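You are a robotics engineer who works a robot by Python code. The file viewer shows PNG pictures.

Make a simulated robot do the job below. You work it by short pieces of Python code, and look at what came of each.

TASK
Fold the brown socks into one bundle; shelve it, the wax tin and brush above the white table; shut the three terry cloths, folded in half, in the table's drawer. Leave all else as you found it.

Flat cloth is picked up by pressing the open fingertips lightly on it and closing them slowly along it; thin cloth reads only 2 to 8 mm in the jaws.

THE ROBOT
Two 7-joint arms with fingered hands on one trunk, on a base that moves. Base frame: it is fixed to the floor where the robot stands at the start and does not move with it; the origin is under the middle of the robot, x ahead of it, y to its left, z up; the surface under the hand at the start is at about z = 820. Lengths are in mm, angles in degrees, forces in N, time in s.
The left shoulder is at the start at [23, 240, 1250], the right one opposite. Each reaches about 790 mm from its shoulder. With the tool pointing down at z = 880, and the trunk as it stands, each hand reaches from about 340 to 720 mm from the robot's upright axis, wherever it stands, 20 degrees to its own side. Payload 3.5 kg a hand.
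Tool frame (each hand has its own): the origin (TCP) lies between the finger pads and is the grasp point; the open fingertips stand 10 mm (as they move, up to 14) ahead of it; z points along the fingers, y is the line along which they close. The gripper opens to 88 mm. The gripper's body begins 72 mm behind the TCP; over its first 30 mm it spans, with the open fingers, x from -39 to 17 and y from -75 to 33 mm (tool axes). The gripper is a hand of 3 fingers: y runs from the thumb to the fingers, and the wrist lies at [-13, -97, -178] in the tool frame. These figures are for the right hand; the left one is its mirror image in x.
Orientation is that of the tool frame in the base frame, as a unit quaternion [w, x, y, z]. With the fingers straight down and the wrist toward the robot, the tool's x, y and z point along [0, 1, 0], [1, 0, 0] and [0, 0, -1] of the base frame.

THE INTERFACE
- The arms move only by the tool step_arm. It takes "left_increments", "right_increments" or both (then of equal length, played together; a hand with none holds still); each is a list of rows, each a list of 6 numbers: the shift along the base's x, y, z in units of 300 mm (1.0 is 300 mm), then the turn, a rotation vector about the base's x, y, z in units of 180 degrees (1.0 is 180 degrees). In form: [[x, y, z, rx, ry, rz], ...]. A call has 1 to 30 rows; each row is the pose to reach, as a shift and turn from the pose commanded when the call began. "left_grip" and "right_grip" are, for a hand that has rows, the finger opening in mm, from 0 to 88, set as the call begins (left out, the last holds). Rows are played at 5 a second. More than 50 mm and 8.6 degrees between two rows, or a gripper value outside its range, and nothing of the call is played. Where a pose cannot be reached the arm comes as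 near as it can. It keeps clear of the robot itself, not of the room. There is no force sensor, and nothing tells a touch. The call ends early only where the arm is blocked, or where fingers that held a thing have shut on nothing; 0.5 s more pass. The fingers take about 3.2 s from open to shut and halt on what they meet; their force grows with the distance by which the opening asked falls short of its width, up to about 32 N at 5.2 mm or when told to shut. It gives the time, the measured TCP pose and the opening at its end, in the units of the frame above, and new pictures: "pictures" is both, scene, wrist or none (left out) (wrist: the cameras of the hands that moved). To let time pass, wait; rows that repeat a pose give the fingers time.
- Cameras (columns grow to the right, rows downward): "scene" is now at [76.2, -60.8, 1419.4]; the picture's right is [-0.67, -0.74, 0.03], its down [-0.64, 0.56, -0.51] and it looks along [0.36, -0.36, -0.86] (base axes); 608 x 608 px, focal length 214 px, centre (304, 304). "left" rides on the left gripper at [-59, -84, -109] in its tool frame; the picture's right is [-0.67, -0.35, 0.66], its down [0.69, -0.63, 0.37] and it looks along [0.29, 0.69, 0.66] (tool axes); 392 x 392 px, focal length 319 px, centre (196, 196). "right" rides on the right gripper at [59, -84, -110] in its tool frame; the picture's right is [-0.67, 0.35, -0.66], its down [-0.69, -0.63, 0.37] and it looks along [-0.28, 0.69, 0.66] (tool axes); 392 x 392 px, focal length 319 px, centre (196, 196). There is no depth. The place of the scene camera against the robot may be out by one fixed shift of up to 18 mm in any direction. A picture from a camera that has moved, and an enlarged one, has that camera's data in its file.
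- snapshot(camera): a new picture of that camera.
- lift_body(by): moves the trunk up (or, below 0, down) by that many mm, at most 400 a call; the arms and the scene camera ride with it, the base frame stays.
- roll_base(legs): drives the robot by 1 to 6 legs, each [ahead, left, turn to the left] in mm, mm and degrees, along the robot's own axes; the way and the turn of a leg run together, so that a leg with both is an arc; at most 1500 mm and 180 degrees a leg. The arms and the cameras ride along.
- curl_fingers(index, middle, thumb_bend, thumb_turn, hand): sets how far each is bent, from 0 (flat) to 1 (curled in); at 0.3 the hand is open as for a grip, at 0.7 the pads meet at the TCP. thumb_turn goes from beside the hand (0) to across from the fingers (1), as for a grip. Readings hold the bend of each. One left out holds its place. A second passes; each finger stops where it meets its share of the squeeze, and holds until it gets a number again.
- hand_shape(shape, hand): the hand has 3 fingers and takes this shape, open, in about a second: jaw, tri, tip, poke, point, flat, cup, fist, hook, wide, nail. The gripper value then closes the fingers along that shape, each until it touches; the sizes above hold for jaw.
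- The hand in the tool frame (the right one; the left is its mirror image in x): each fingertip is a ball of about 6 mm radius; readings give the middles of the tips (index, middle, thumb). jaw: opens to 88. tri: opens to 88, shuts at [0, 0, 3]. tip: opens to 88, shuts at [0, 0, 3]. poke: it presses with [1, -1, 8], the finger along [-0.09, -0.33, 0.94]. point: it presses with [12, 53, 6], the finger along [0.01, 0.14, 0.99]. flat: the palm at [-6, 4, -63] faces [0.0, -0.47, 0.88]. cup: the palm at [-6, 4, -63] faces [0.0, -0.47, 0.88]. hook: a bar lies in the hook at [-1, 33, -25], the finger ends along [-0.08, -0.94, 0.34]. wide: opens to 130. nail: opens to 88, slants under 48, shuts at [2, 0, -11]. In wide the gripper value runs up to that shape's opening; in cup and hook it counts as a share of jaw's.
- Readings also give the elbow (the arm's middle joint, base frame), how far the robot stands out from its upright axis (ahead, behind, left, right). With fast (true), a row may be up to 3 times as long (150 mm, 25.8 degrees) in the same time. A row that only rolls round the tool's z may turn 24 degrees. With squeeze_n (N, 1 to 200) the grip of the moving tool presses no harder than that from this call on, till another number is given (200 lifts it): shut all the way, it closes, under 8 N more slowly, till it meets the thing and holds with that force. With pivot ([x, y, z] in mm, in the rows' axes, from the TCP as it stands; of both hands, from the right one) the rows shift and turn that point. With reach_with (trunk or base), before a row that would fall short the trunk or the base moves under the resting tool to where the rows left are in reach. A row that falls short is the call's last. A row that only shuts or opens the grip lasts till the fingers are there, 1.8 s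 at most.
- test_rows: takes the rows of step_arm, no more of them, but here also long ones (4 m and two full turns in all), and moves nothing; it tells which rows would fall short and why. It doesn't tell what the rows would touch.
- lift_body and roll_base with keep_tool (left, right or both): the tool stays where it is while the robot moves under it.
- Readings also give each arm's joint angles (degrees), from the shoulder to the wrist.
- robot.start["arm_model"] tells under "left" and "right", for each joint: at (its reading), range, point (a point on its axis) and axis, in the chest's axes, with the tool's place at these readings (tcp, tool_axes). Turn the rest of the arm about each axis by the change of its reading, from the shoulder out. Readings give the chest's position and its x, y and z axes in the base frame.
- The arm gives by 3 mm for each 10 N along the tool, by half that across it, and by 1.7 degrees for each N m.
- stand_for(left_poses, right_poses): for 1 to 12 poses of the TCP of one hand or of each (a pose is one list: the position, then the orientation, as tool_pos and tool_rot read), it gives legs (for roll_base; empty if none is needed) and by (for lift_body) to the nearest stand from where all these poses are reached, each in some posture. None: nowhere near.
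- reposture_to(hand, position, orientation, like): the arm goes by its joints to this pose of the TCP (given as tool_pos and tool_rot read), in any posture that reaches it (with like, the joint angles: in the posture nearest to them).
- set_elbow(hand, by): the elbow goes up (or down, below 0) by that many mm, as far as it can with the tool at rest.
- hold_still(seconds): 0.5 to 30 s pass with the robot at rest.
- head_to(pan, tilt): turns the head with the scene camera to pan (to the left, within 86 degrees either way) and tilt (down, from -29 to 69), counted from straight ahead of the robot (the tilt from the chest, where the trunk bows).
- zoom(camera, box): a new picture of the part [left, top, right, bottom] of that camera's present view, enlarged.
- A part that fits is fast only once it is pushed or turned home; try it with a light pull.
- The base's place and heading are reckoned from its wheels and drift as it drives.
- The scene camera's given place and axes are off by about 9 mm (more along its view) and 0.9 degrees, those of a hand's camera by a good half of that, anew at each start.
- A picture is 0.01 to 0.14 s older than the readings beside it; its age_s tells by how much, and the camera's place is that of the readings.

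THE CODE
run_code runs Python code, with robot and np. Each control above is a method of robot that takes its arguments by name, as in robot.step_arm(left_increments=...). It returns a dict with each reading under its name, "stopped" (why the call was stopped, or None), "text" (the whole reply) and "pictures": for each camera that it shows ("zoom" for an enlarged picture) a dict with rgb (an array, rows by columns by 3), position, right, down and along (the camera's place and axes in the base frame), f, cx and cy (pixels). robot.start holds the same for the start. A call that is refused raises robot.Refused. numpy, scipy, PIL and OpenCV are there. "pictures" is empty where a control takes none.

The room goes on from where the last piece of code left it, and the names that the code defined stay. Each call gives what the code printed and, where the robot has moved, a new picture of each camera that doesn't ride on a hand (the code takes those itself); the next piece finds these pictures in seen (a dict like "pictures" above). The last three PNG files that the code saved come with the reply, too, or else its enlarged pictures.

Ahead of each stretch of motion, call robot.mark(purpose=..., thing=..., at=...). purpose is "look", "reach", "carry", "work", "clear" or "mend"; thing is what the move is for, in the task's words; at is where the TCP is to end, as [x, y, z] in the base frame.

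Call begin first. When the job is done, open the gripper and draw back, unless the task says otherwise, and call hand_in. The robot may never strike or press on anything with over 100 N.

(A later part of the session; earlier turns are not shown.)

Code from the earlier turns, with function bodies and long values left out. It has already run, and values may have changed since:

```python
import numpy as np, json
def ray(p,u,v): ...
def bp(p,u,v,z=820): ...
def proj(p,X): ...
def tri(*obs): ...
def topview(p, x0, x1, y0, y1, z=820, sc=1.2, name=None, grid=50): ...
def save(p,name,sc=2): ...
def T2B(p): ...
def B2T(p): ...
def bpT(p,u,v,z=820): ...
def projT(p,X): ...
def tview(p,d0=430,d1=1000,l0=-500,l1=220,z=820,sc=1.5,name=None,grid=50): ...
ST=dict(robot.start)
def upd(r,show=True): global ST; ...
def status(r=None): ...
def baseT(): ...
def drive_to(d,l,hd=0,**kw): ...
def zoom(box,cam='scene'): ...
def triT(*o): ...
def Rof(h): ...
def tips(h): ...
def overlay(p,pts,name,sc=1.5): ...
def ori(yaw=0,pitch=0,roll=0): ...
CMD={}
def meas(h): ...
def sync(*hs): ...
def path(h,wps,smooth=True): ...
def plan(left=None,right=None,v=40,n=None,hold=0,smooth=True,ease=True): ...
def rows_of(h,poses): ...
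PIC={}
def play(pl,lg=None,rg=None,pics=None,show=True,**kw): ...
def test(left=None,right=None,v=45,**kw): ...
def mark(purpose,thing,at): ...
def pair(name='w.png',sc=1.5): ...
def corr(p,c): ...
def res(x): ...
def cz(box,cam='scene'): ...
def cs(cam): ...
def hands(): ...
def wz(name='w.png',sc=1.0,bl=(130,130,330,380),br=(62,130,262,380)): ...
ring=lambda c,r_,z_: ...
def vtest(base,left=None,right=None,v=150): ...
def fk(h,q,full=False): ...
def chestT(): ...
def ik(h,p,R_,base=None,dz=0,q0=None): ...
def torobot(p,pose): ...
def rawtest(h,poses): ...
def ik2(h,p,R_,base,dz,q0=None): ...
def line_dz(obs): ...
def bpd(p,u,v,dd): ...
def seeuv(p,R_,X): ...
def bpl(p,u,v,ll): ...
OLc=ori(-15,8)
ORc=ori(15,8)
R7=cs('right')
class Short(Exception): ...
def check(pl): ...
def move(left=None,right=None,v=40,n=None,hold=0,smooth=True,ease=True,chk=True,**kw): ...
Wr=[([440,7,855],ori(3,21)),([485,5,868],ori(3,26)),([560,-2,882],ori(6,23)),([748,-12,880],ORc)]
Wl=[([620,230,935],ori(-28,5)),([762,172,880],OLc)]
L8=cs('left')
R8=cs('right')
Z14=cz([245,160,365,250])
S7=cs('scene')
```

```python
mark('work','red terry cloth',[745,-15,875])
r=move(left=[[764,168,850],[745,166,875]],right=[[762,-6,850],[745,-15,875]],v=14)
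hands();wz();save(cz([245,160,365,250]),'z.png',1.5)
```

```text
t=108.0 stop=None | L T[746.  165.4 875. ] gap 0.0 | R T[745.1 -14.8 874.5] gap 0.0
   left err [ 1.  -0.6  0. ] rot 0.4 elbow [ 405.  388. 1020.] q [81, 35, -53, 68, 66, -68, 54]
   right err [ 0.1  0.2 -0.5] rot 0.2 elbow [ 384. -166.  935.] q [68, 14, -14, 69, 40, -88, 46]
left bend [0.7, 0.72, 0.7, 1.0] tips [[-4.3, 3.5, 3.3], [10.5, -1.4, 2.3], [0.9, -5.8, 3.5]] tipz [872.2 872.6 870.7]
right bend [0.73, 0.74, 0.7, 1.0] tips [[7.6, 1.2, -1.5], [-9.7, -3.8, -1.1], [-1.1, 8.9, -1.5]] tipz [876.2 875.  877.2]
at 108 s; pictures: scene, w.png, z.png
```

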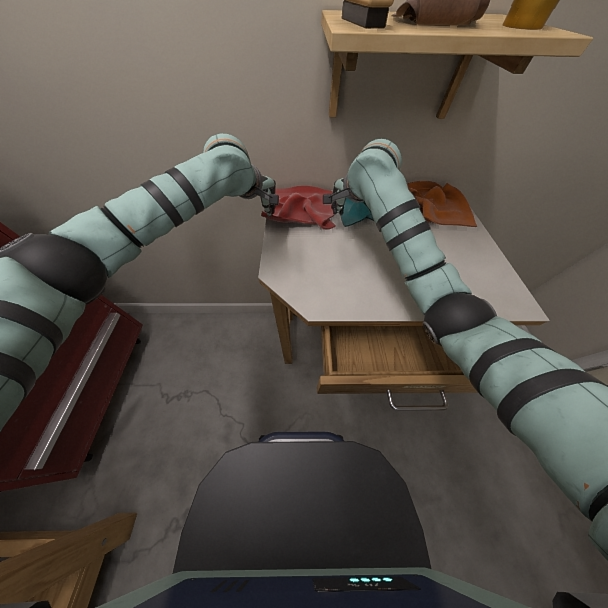

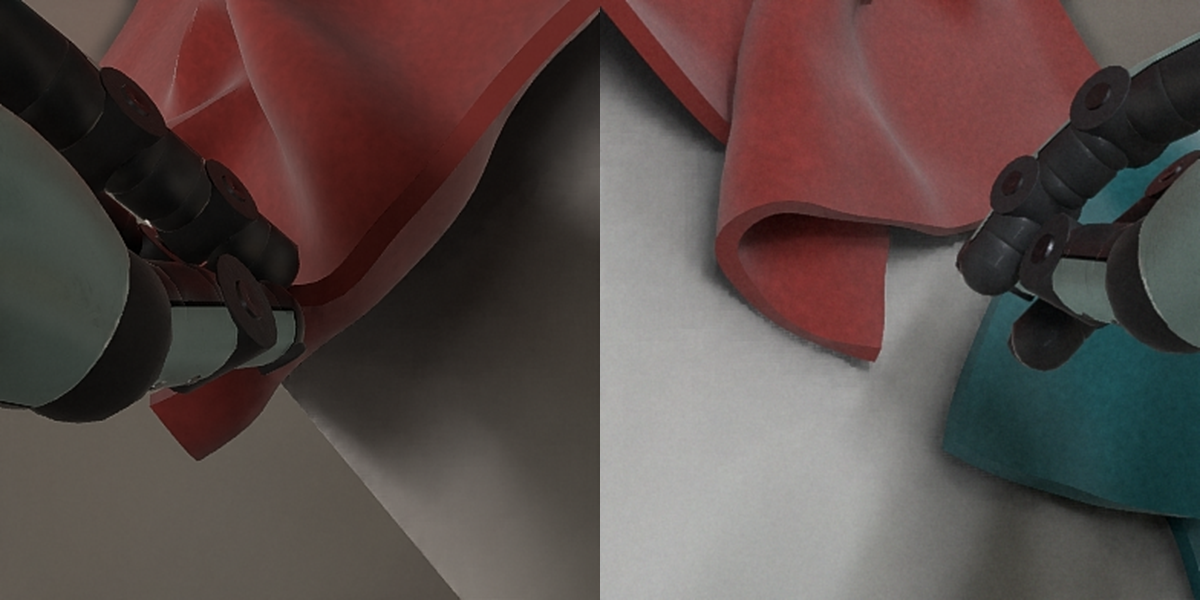

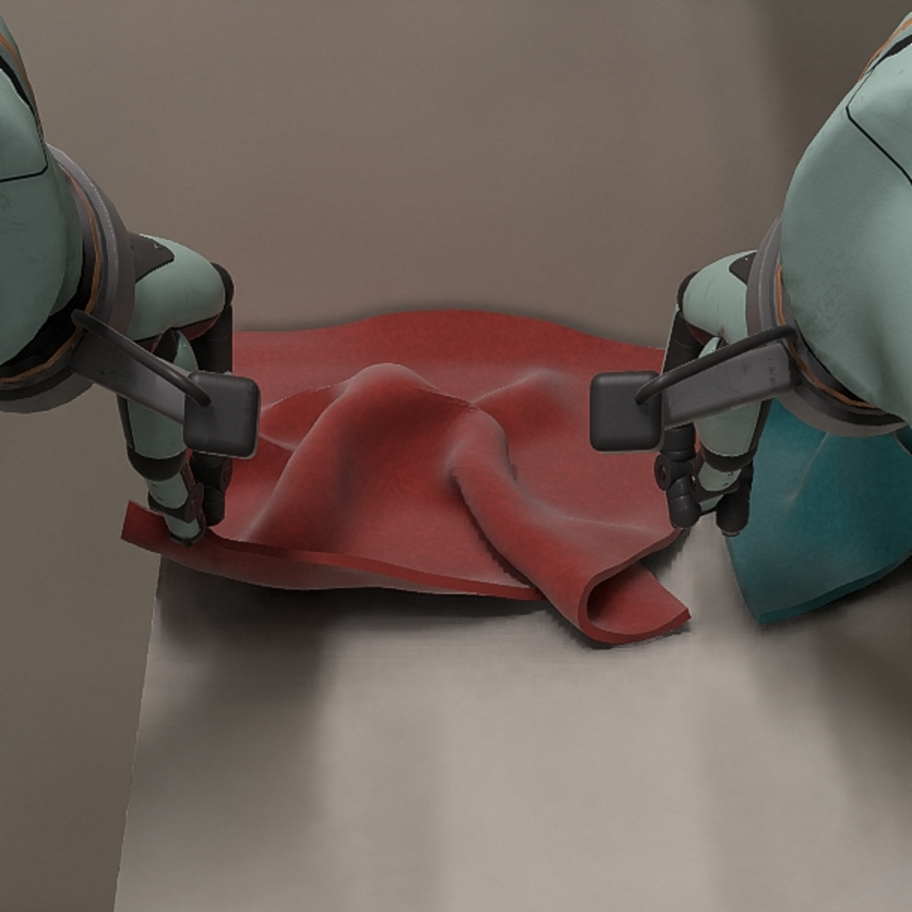

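```python
mark('mend','red terry cloth',[690,175,985])
r=move(left=[[725,172,925],[690,175,985]],right=[[715,-35,900],([680,-50,915],ori(15,10))],v=22,rg=36)
hands();L9=cs('left');R9=cs('right');PIC['left']=L9;PIC['right']=R9;pair();Z15=cz([235,140,375,260]);save(Z15,'z.png',1.5)
```

```text
t=110.0 stop=None | L T[691.3 174.7 985.2] gap 0.0 | R T[680.3 -49.6 914.6] gap 36.3
   left err [ 1.3 -0.3  0.2] rot 0.3 elbow [ 398.  431. 1074.] q [88, 46, -51, 87, 79, -86, 67]
   right err [ 0.3  0.4 -0.4] rot 0.3 elbow [ 358. -209.  902.] q [58, 20, -9, 94, 53, -105, 47]
left bend [0.7, 0.72, 0.7, 1.0] tips [[-4.3, 3.5, 3.3], [10.5, -1.4, 2.3], [0.9, -5.8, 3.5]] tipz [982.4 982.8 980.9]
right bend [0.53, 0.54, 0.53, 1.0] tips [[5.7, 24.5, 4.1], [-8.8, 24.9, 2.9], [0.0, -25.0, 2.3]] tipz [914.9 916.2 907.9]
at 110 s; pictures: scene, w.png, z.png
```

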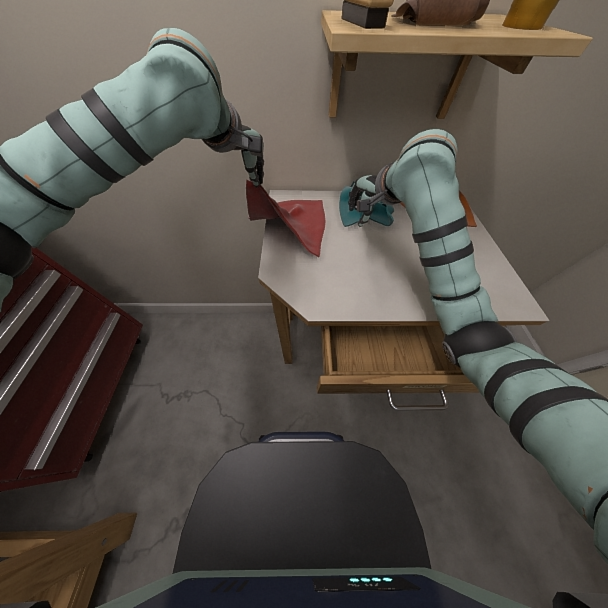

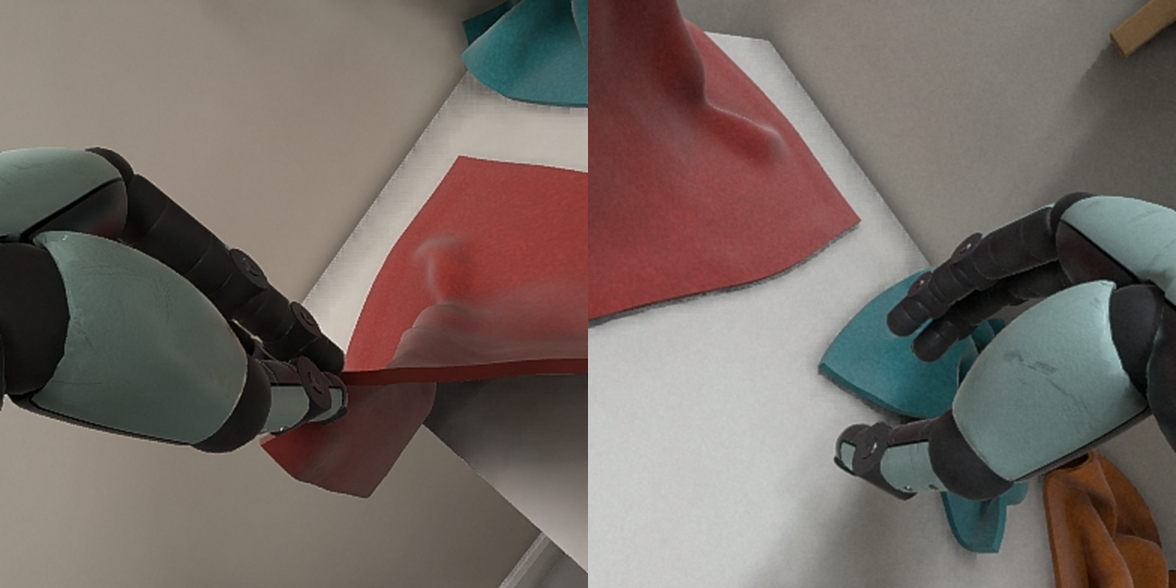

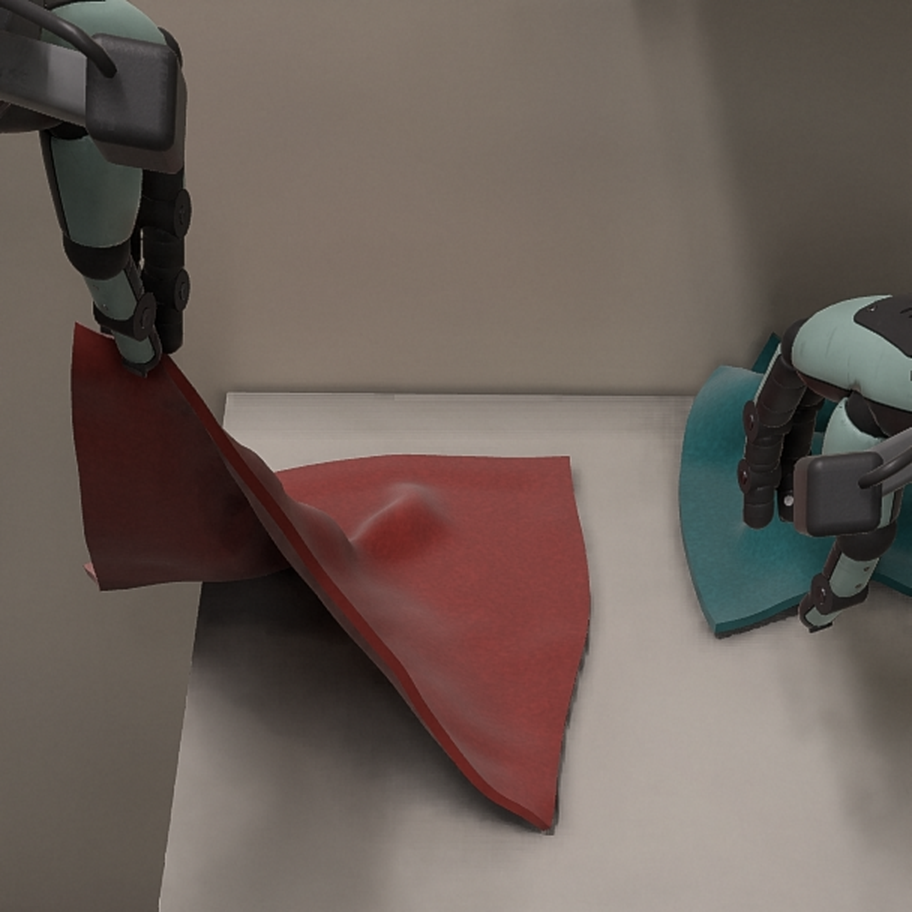

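```python
print('corner',bpT(Z15,550/1.5,828/1.5,824),'rear right',bpT(Z15,570/1.5,457/1.5,826),triT((Z15,570/1.5,457/1.5),(L9,459/1.5,156/1.5)))
print([bpT(Z15,u/1.5,v/1.5,zz).round() for u,v,zz in [(490,795,830),(490,795,840),(570,700,825),(588,620,825)]])
tview(Z15,name='top.png',z=825,d0=560,d1=960,l0=-120,l1=250,sc=2.5);
```

```text
corner [630.57  33.11 824.  ] rear right [881.42  15.22 826.  ] (array([873.4,  16.8, 829.1]), 1.8)
[array([643.,  57., 830.]), array([632.,  58., 840.]), array([705.,  22., 825.]), array([758.,  12., 825.])]
at 110 s; pictures: top.png
```

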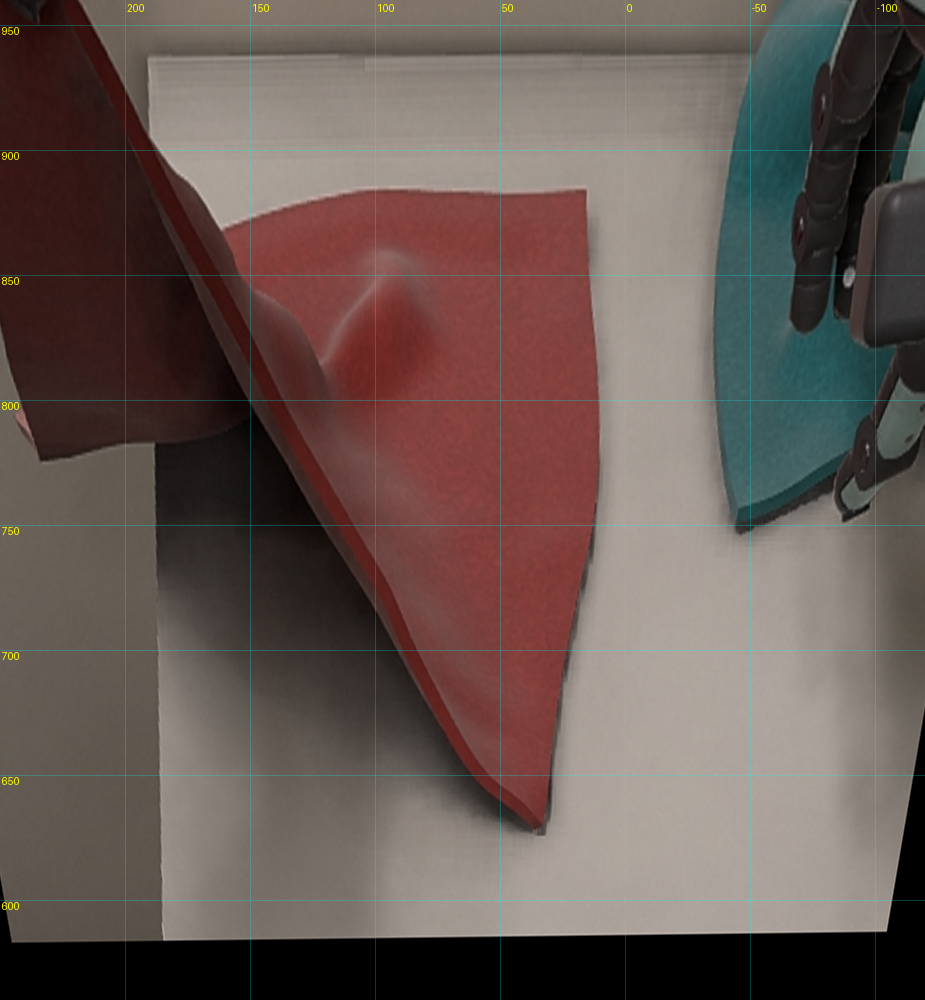

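```python
mark('reach','red terry cloth',[649,51,832])
r=move(right=[([645,10,895],ori(3,8)),([644,49,862],ori(-3,8)),[648,51,832]],v=22)
save(cs('right'),'w0.png',1.5)
r=move(right=[[648,51,832]],n=1,rg=0,squeeze_n=18)
hands();save(cs('right'),'w.png',1.5)
```

```text
t=112.6 stop=None | L T[690.1 174.9 985.8] gap 0.0 | R T[647.   51.7 833.4] gap 36.5
   right err [-1.   0.7  1.4] rot 0.1 elbow [ 354. -162.  892.] q [60, 13, -32, 89, 37, -108, 84]
t=114.8 stop=None | L T[690.9 174.9 985.2] gap 0.0 | R T[647.7  51.9 832.6] gap 0.0
   right err [-0.3  0.9  0.6] rot 0.1 elbow [ 355. -163.  891.] q [60, 13, -32, 89, 37, -107, 84]
left bend [0.7, 0.72, 0.7, 1.0] tips [[-4.3, 3.5, 3.3], [10.5, -1.4, 2.3], [0.9, -5.8, 3.5]] tipz [982.4 982.8 980.9]
right bend [0.71, 0.71, 0.69, 1.0] tips [[5.2, 1.0, 3.5], [-10.5, 0.8, 3.4], [0.4, -11.8, 2.8]] tipz [829.3 829.3 828.2]
at 115 s; pictures: scene, w0.png, w.png
```

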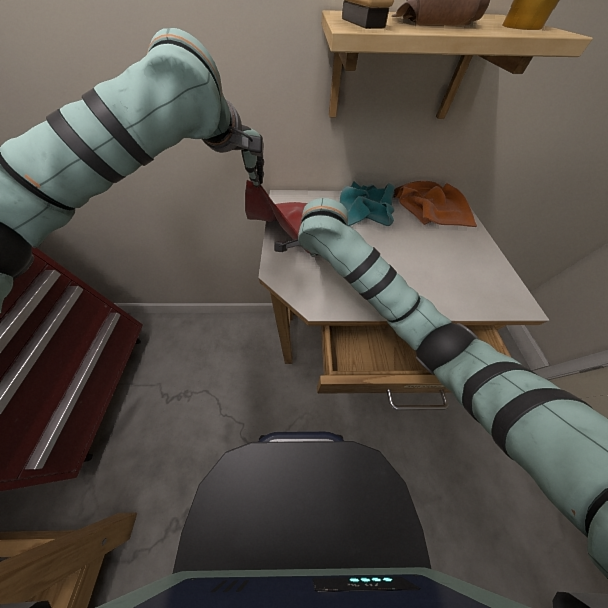

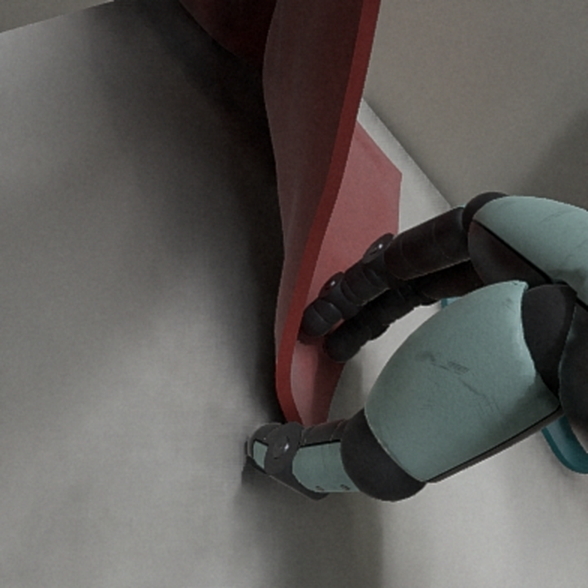

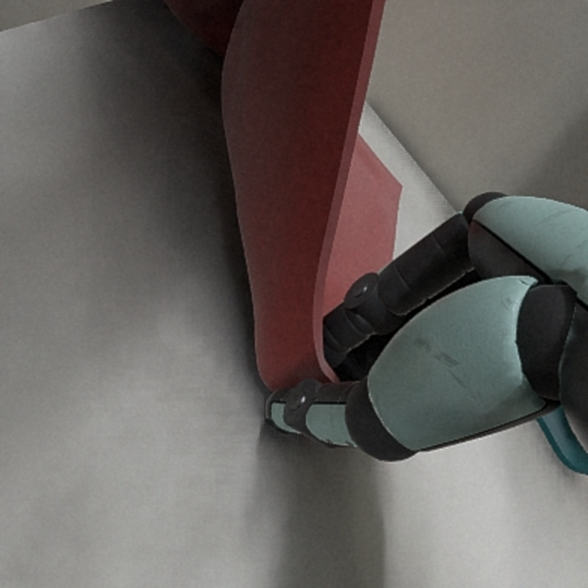

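```python
mark('work','red terry cloth',[632,75,1085])
r=upd(robot.set_elbow(hand='right',by=130));print(ST['right_joint angles'],B2T(ST['right_elbow']));sync('right')
r=move(left=[([660,180,1030],ori(-12,18)),([632,180,1088],ori(-10,32))],right=[[645,40,890],([636,-5,1000],ori(5,22)),([632,-22,1088],ori(10,32))],v=26)
hands();Z15=cz([200,100,420,320]);save(Z15,'z.png',1.5)
```

```text
t=116.0 stop=None | L T[691.  175.  985.1] gap 0.0 | R T[648.   52.1 832.7] gap 0.0
[83.1, 32.9, -70.3, 89.6, 59.6, -93.6, 109.8] [ 411.82 -218.96 1018.  ]
t=119.0 stop=None | L T[ 633.2  178.7 1087.8] gap 0.0 | R T[ 632.1  -22.3 1087.1] gap 0.0
   left err [ 1.2 -1.3 -0.2] rot 0.3 elbow [ 372.  478. 1091.] q [86, 57, -46, 116, 63, -93, 91]
   right err [ 0.1 -0.3 -0.9] rot 0.4 elbow [ 371. -333. 1123.] q [93, 61, -55, 117, 63, -89, 96]
left bend [0.7, 0.71, 0.7, 1.0] tips [[-4.3, 3.5, 3.3], [10.9, 0.1, 3.3], [0.9, -5.8, 3.5]] tipz [1086.9 1085.  1081.8]
right bend [0.71, 0.72, 0.69, 1.0] tips [[5.9, 0.3, 2.9], [-10.1, -0.8, 2.4], [0.4, -9.4, 2.8]] tipz [1084.8 1084.6 1079.7]
at 119 s; pictures: scene, z.png
```

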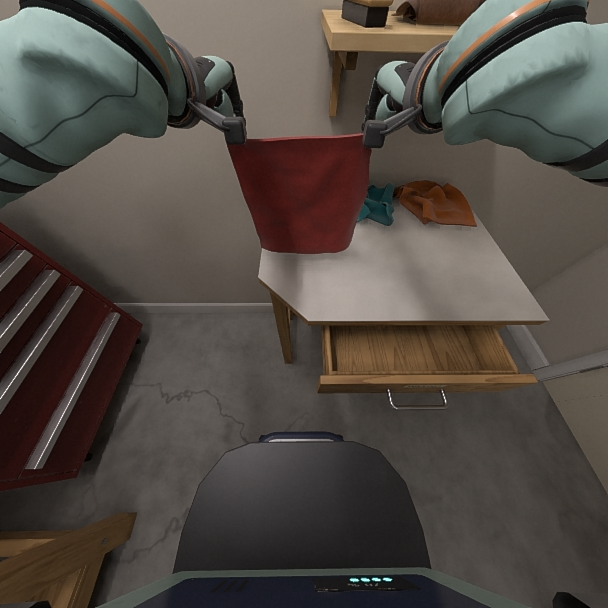

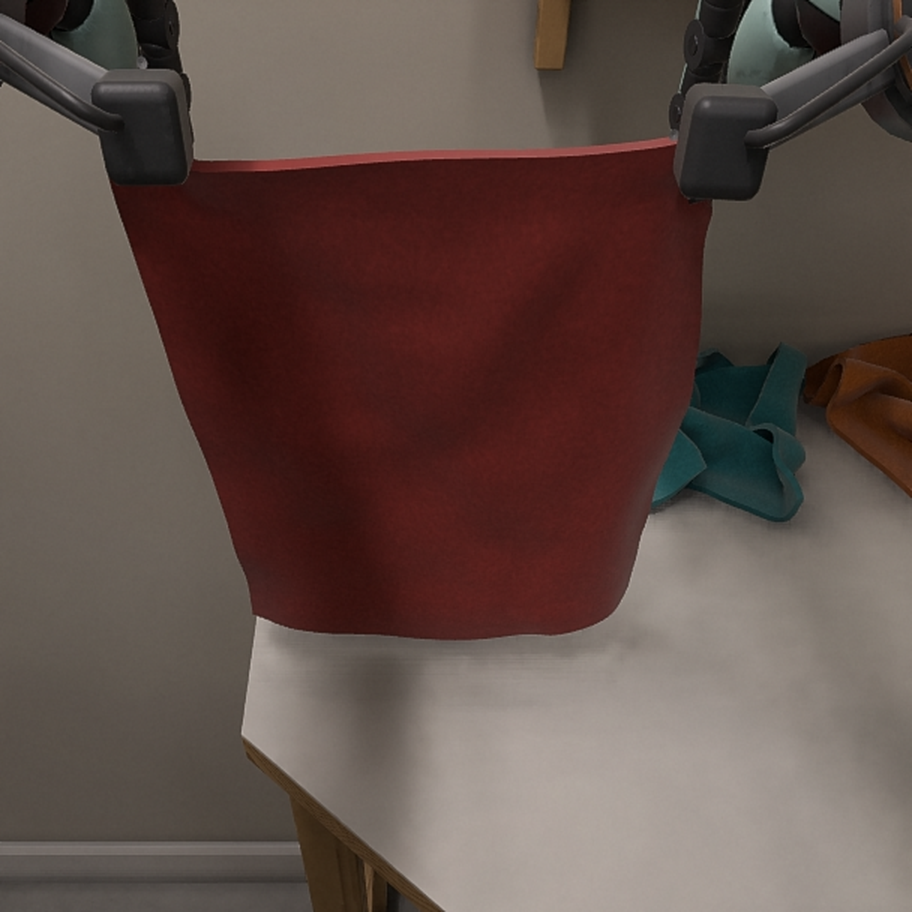

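```python
mark('carry','red terry cloth',[535,-175,1088])
r=drive_to(-68,-178);sync()
S8=cs('scene');Z15=cz([200,100,420,320]);save(Z15,'z.png',1.3)
print(meas('left')[0],meas('right')[0])
```

```text
t=121.5 stop=None | L T[ 541.5  -78.1 1088. ] gap 0.0 | R T[ 539.6 -279.6 1086.8] gap 0.0
base T [ -65.  -183.9    0. ]
[ 541.47  -78.15 1088.  ] [ 539.64 -279.58 1086.8 ]
at 122 s; pictures: scene, z.png
```

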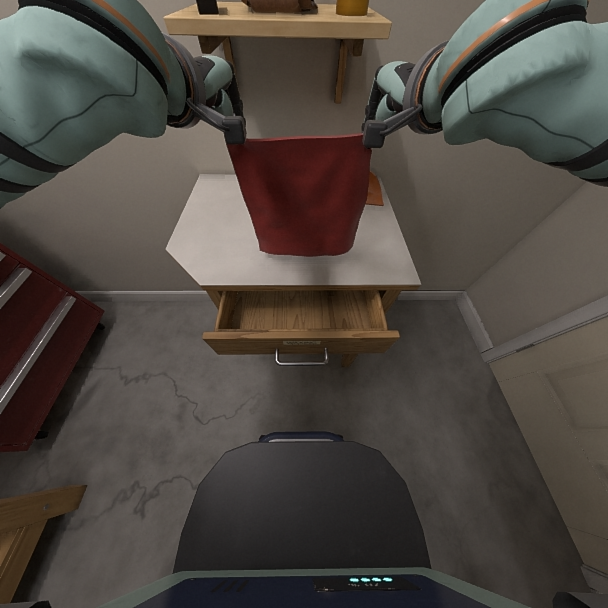

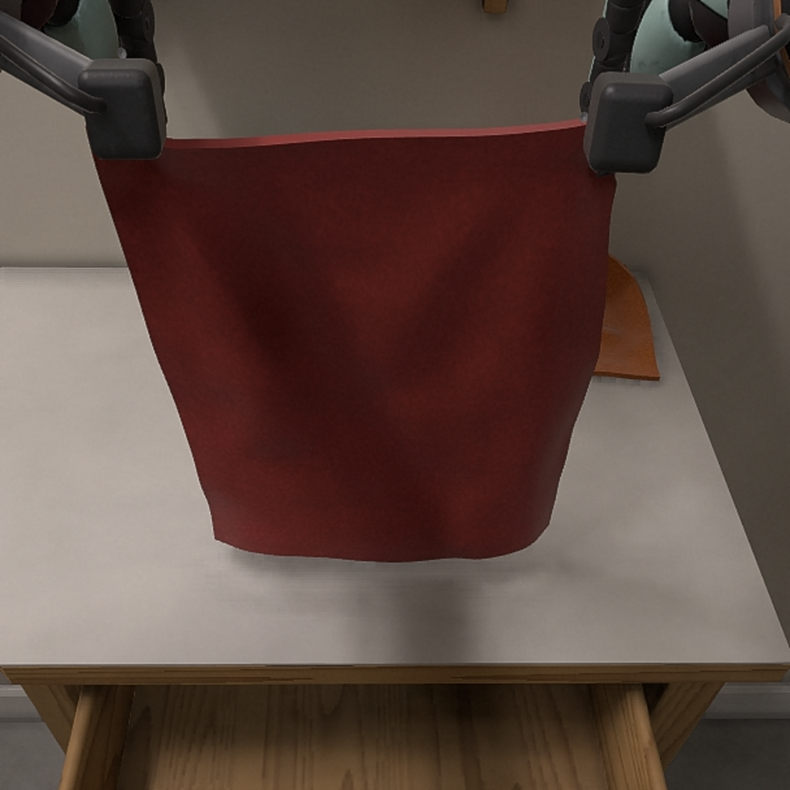

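```python
def both(pts,lL,lR,yaw=10):
    L=[];R_=[]
    for p in pts:
        d_,z_=p[0],p[1]
        if len(p)>2: L.append(([d_,lL,z_],ori(-yaw,p[2])));R_.append(([d_,lR,z_],ori(yaw,p[2])))
        else: L.append([d_,lL,z_]);R_.append([d_,lR,z_])
    return dict(left=L,right=R_)
mark('work','red terry cloth',[505,-179,935])
r=move(**both([(620,1096),(664,1090,32),(640,1055),(592,1005),(545,962),(505,935,18)],-78,-280),v=22)
Z16=cz([205,150,405,310]);save(Z16,'z.png',1.6);PIC['left']=cs('left');PIC['right']=cs('right');pair()
```

```text
t=125.9 stop=None | L T[504.4 -78.2 934.8] gap 0.0 | R T[ 504.8 -279.7  934.9] gap 0.0
   left err [-0.6 -0.2 -0.2] rot 0.4 elbow [ 270.  229. 1026.] q [73, 54, -52, 120, 59, -94, 96]
   right err [-0.2  0.3 -0.1] rot 0.2 elbow [ 274. -592. 1060.] q [80, 58, -61, 121, 59, -89, 101]
at 126 s; pictures: scene, z.png, w.png
```

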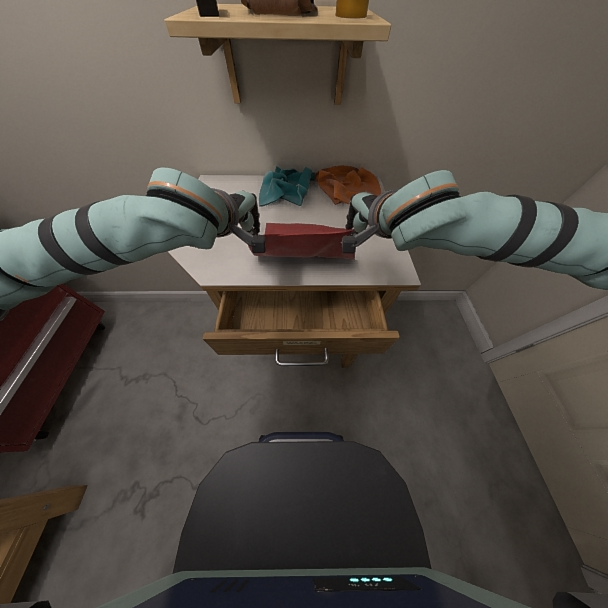

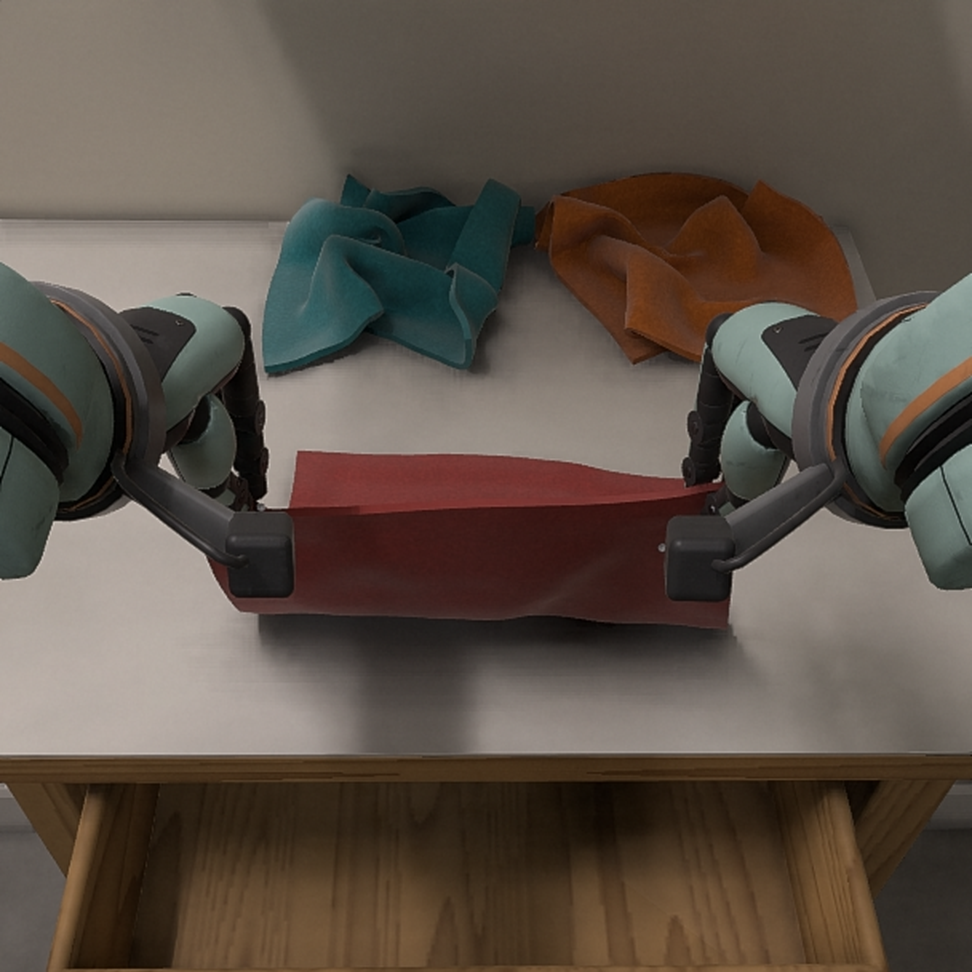

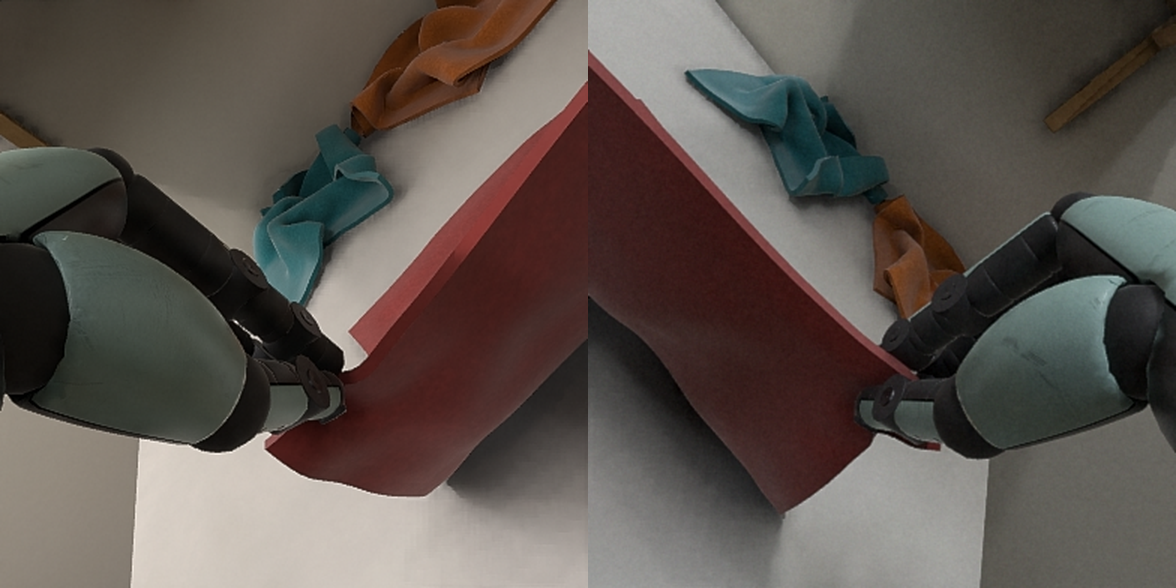

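```python
print([bpT(Z16,u/1.6,v/1.6,826).round() for u,v in [(298,451),(450,455),(560,462),(660,476),(690,480),(727,628),(260,615)]])
print(bpT(PIC['left'],349/1.5,331/1.5,826),bpT(PIC['right'],(783-588)/1.5,516/1.5,826))
print('table edge',bpT(Z16,480/1.6,755/1.6,821.5))
def bpy(p,u,v,h,y=0):
    # point on the tool plane y=const, in tool coordinates
    o,d=ray(p,u,v);P=np.array(ST[h+'_tool_pos']);Rm=Rof(h);o=Rm.T@(o-P);d=Rm.T@d;return o+d*(y-o[1])/d[1]
print('left corner in tool',bpy(PIC['left'],267/1.5,445/1.5,'left',-3),'edge',bpy(PIC['left'],360/1.5,372/1.5,'left',-2))
print('right corner in tool',bpy(PIC['right'],(940-588)/1.5,447/1.5,'right',-4),'edge',bpy(PIC['right'],(890-588)/1.5,360/1.5,'right',-4))
```

```text
[array([675., -72., 826.]), array([ 672., -164.,  826.]), array([ 666., -231.,  826.]), array([ 654., -290.,  826.]), array([ 651., -307.,  826.]), array([ 531., -315.,  826.]), array([538., -65., 826.])]
[669.26 -72.18 826.  ] [ 531.04 -314.74  826.  ]
table edge [ 448.29 -182.97  821.5 ]
left corner in tool [29.1  -3.    8.95] edge [-7.48 -2.   15.01]
right corner in tool [-27.72  -4.     5.03] edge [10.23 -4.   -8.45]
at 126 s; pictures: none, as the robot has not moved
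```

```python
mark('work','red terry cloth',[650,-197,846])
r=move(left=[[545,-84,930],[597,-91,903],[640,-96,868],([661,-97,846],ori(-12,0))],right=[[540,-285,930],[585,-292,903],[622,-296,868],([641,-297,846],ori(3,0))],v=18)
Z16=cz([215,170,395,300]);save(Z16,'z.png',1.6);PIC['left']=cs('left');PIC['right']=cs('right');pair()
```

```text
t=129.6 stop=None | L T[660.8 -96.9 845.2] gap 0.0 | R T[ 640.7 -296.9  845.7] gap 0.0
   left err [-0.2  0.1 -0.8] rot 0.1 elbow [ 322.   93. 1023.] q [84, 28, -55, 54, 71, -70, 50]
   right err [-0.3  0.1 -0.3] rot 0.3 elbow [ 317. -496. 1036.] q [84, 38, -63, 67, 72, -74, 70]
at 130 s; pictures: scene, z.png, w.png
```

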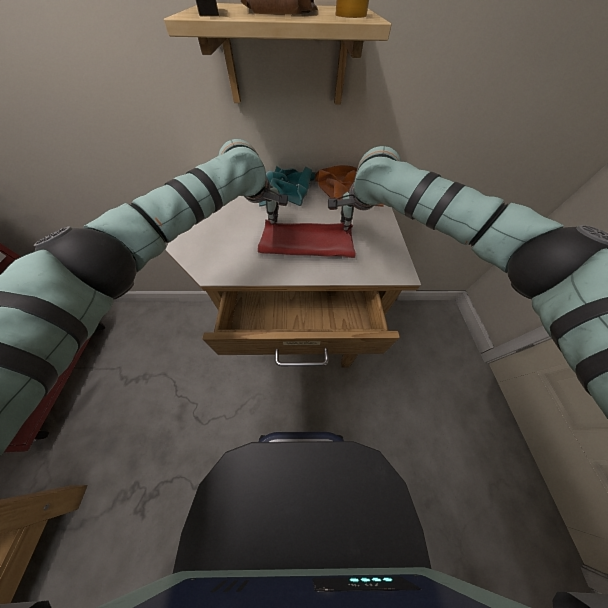

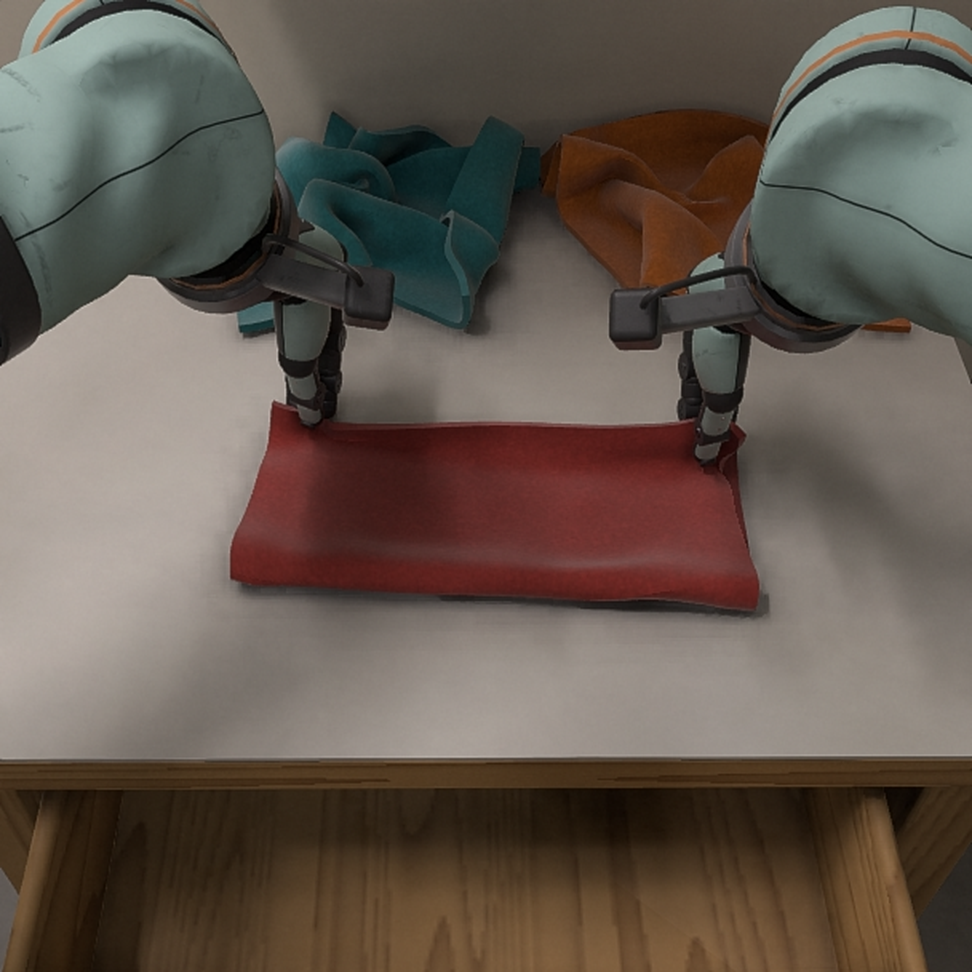

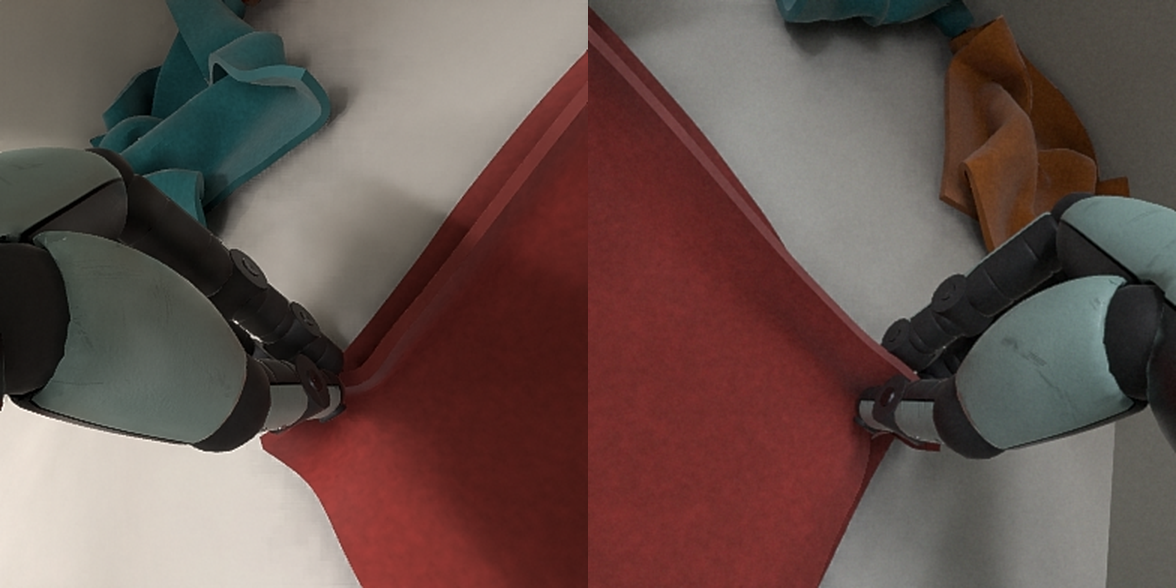

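```python
mark('work','red terry cloth',[668,-97,840])
r=move(left=[[669,-97,840]],right=[[644,-297,841]],n=2,ease=False,show=False)
mark('clear','red terry cloth',[650,-197,900])
r=move(left=[[680,-97,846]],right=[[656,-297,847]],n=4,ease=False,lg=30,rg=30,show=False)
r=move(left=[[678,-97,875],([610,-85,915],ori(-10,8))],right=[[655,-297,875],([590,-300,915],ori(10,8))],v=26)
Z17=cz([215,170,395,300]);save(Z17,'z.png',1.6);PIC['left']=cs('left');PIC['right']=cs('right');pair()
```

```text
t=134.6 stop=None | L T[608.8 -84.8 915.1] gap 30.0 | R T[ 588.8 -300.1  915.4] gap 29.6
   left err [-1.2  0.2  0.1] rot 0.2 elbow [ 306.  169. 1039.] q [82, 43, -55, 86, 68, -81, 73]
   right err [-1.2 -0.1  0.4] rot 0.1 elbow [ 294. -563. 1063.] q [84, 52, -61, 94, 71, -78, 77]
at 135 s; pictures: scene, z.png, w.png
```

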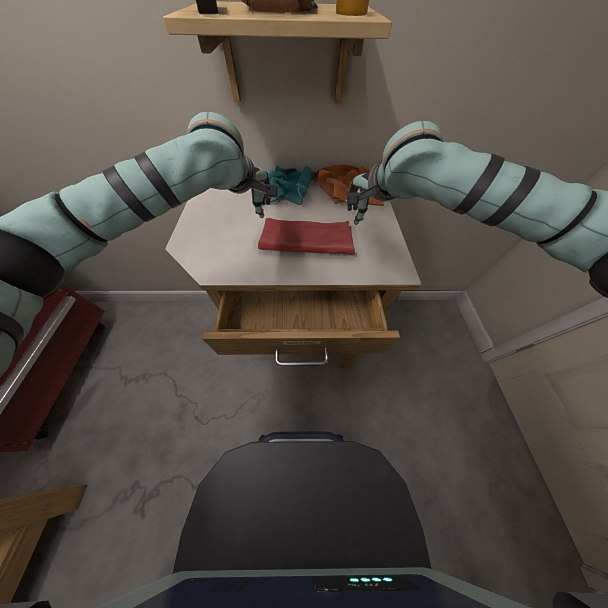

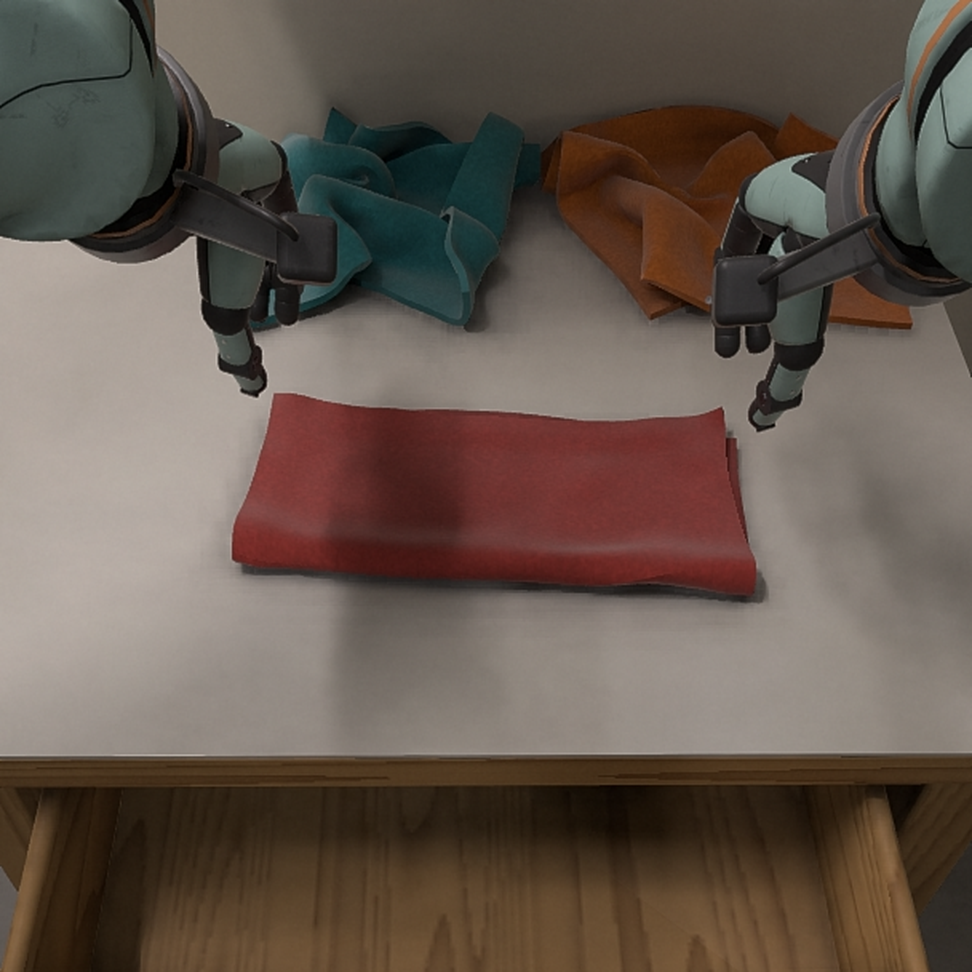

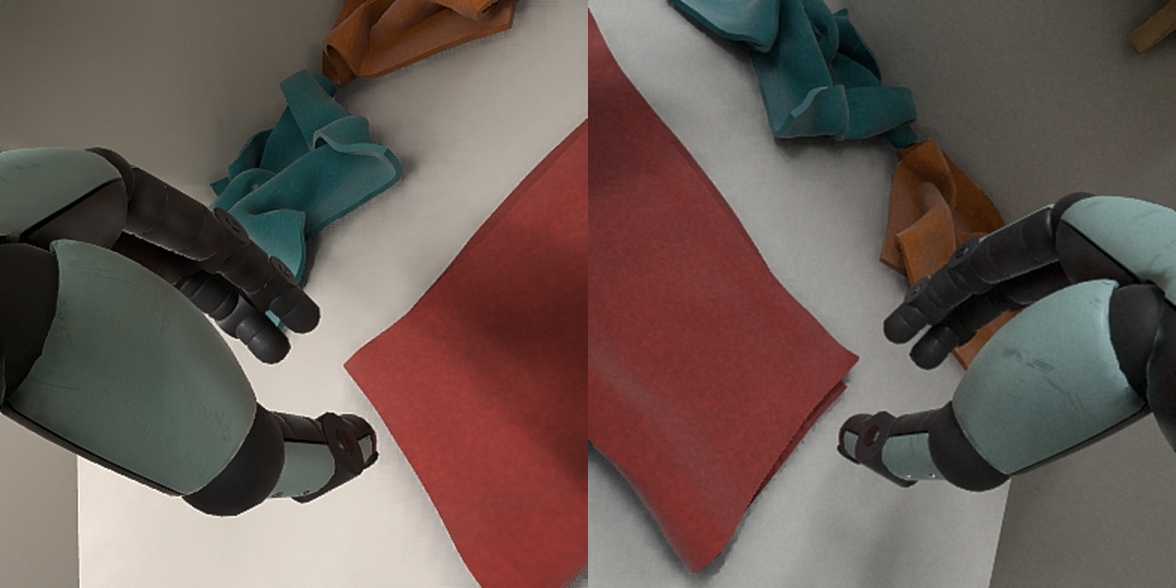

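```python
S9=cs('scene');Zd=cz([190,270,410,380]);save(Zd,'zd.png',1.5)
print('front top edge',bpT(S9,204,339,789),bpT(S9,399,337,789),'back of panel',bpT(S9,300,332,789))
```

```text
front top edge [322.1   36.13 789.  ] [ 328.95 -396.41  789.  ] back of panel [ 340.01 -175.33  789.  ]
at 135 s; pictures: zd.png
```

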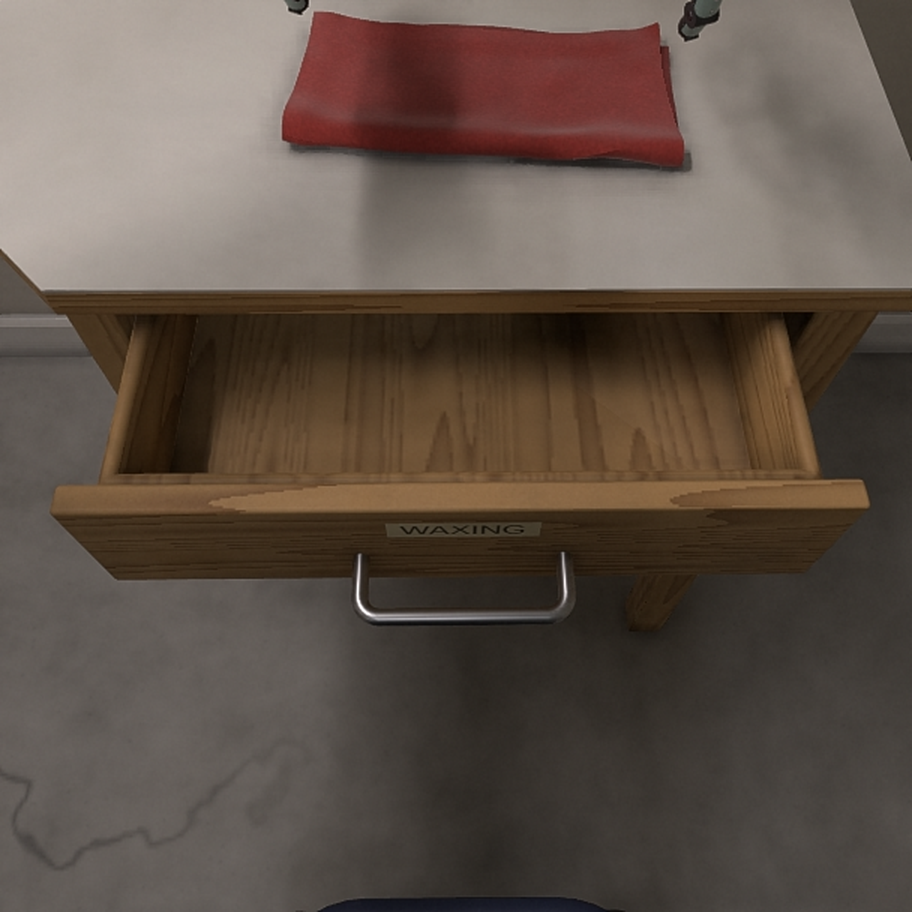

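```python
mark('mend','drawer',[339,-250,762])
r=move(right=[([470,-275,890],ori(5,4)),([365,-255,835],ori(0,0)),[340,-250,800],[339,-250,762]],v=32,rg=52)
save(cs('right'),'w.png',1.5);save(cz([230,230,420,400]),'z.png',1.2)
```

```text
t=138.1 stop=None | L T[608.9 -84.7 915.4] gap 30.0 | R T[ 338.5 -250.   762.8] gap 51.2
   right err [-0.5 -0.   0.8] rot 0.1 elbow [ 285. -544.  983.] q [73, 44, -84, 131, 64, -116, 143]
at 138 s; pictures: scene, w.png, z.png
```

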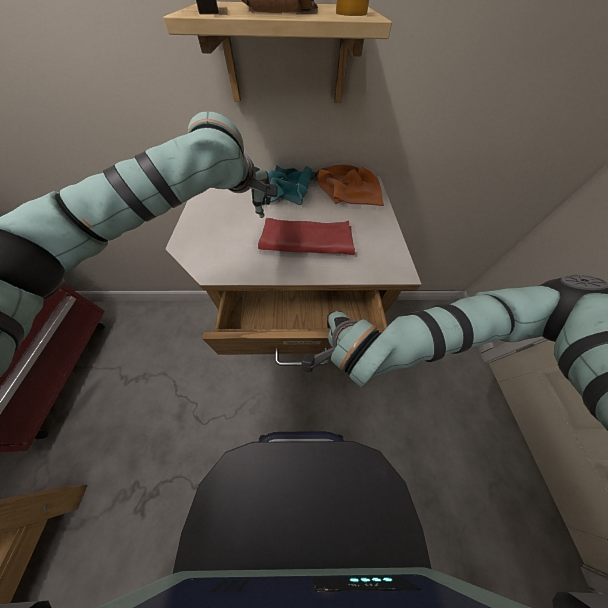

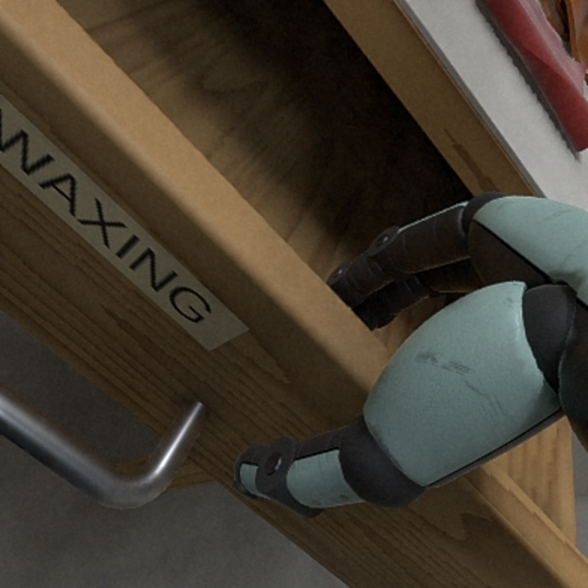

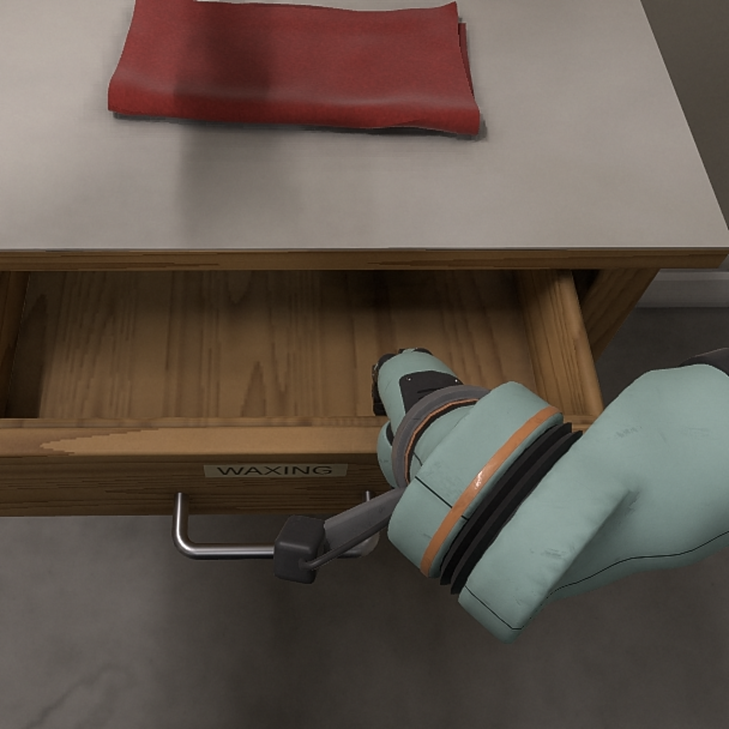

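```python
mark('mend','drawer',[241,-250,762])
r=upd(robot.roll_base(legs=[[-98,0,0]]));print(baseT());sync();hands()
Zd=cz([200,170,420,390]);save(Zd,'zd.png',1.6)
```

```text
t=143.8 stop=None | L T[512.2 -83.9 914.8] gap 30.0 | R T[ 242.9 -250.   762.8] gap 52.3
(np.float64(-161.45772864778706), np.float64(-180.44645150264822), np.float64(0.3000000000000007))
left bend [0.56, 0.56, 0.57, 1.0] tips [[-5.3, 20.2, 3.8], [8.6, 20.6, 3.1], [-0.8, -21.7, 1.9]] tipz [913.8 914.5 910. ]
right bend [0.47, 0.47, 0.46, 0.99] tips [[5.0, 30.7, 4.1], [-8.9, 31.5, 3.2], [0.1, -32.3, 3.1]] tipz [758.7 759.7 759.6]
at 144 s; pictures: scene, zd.png
```

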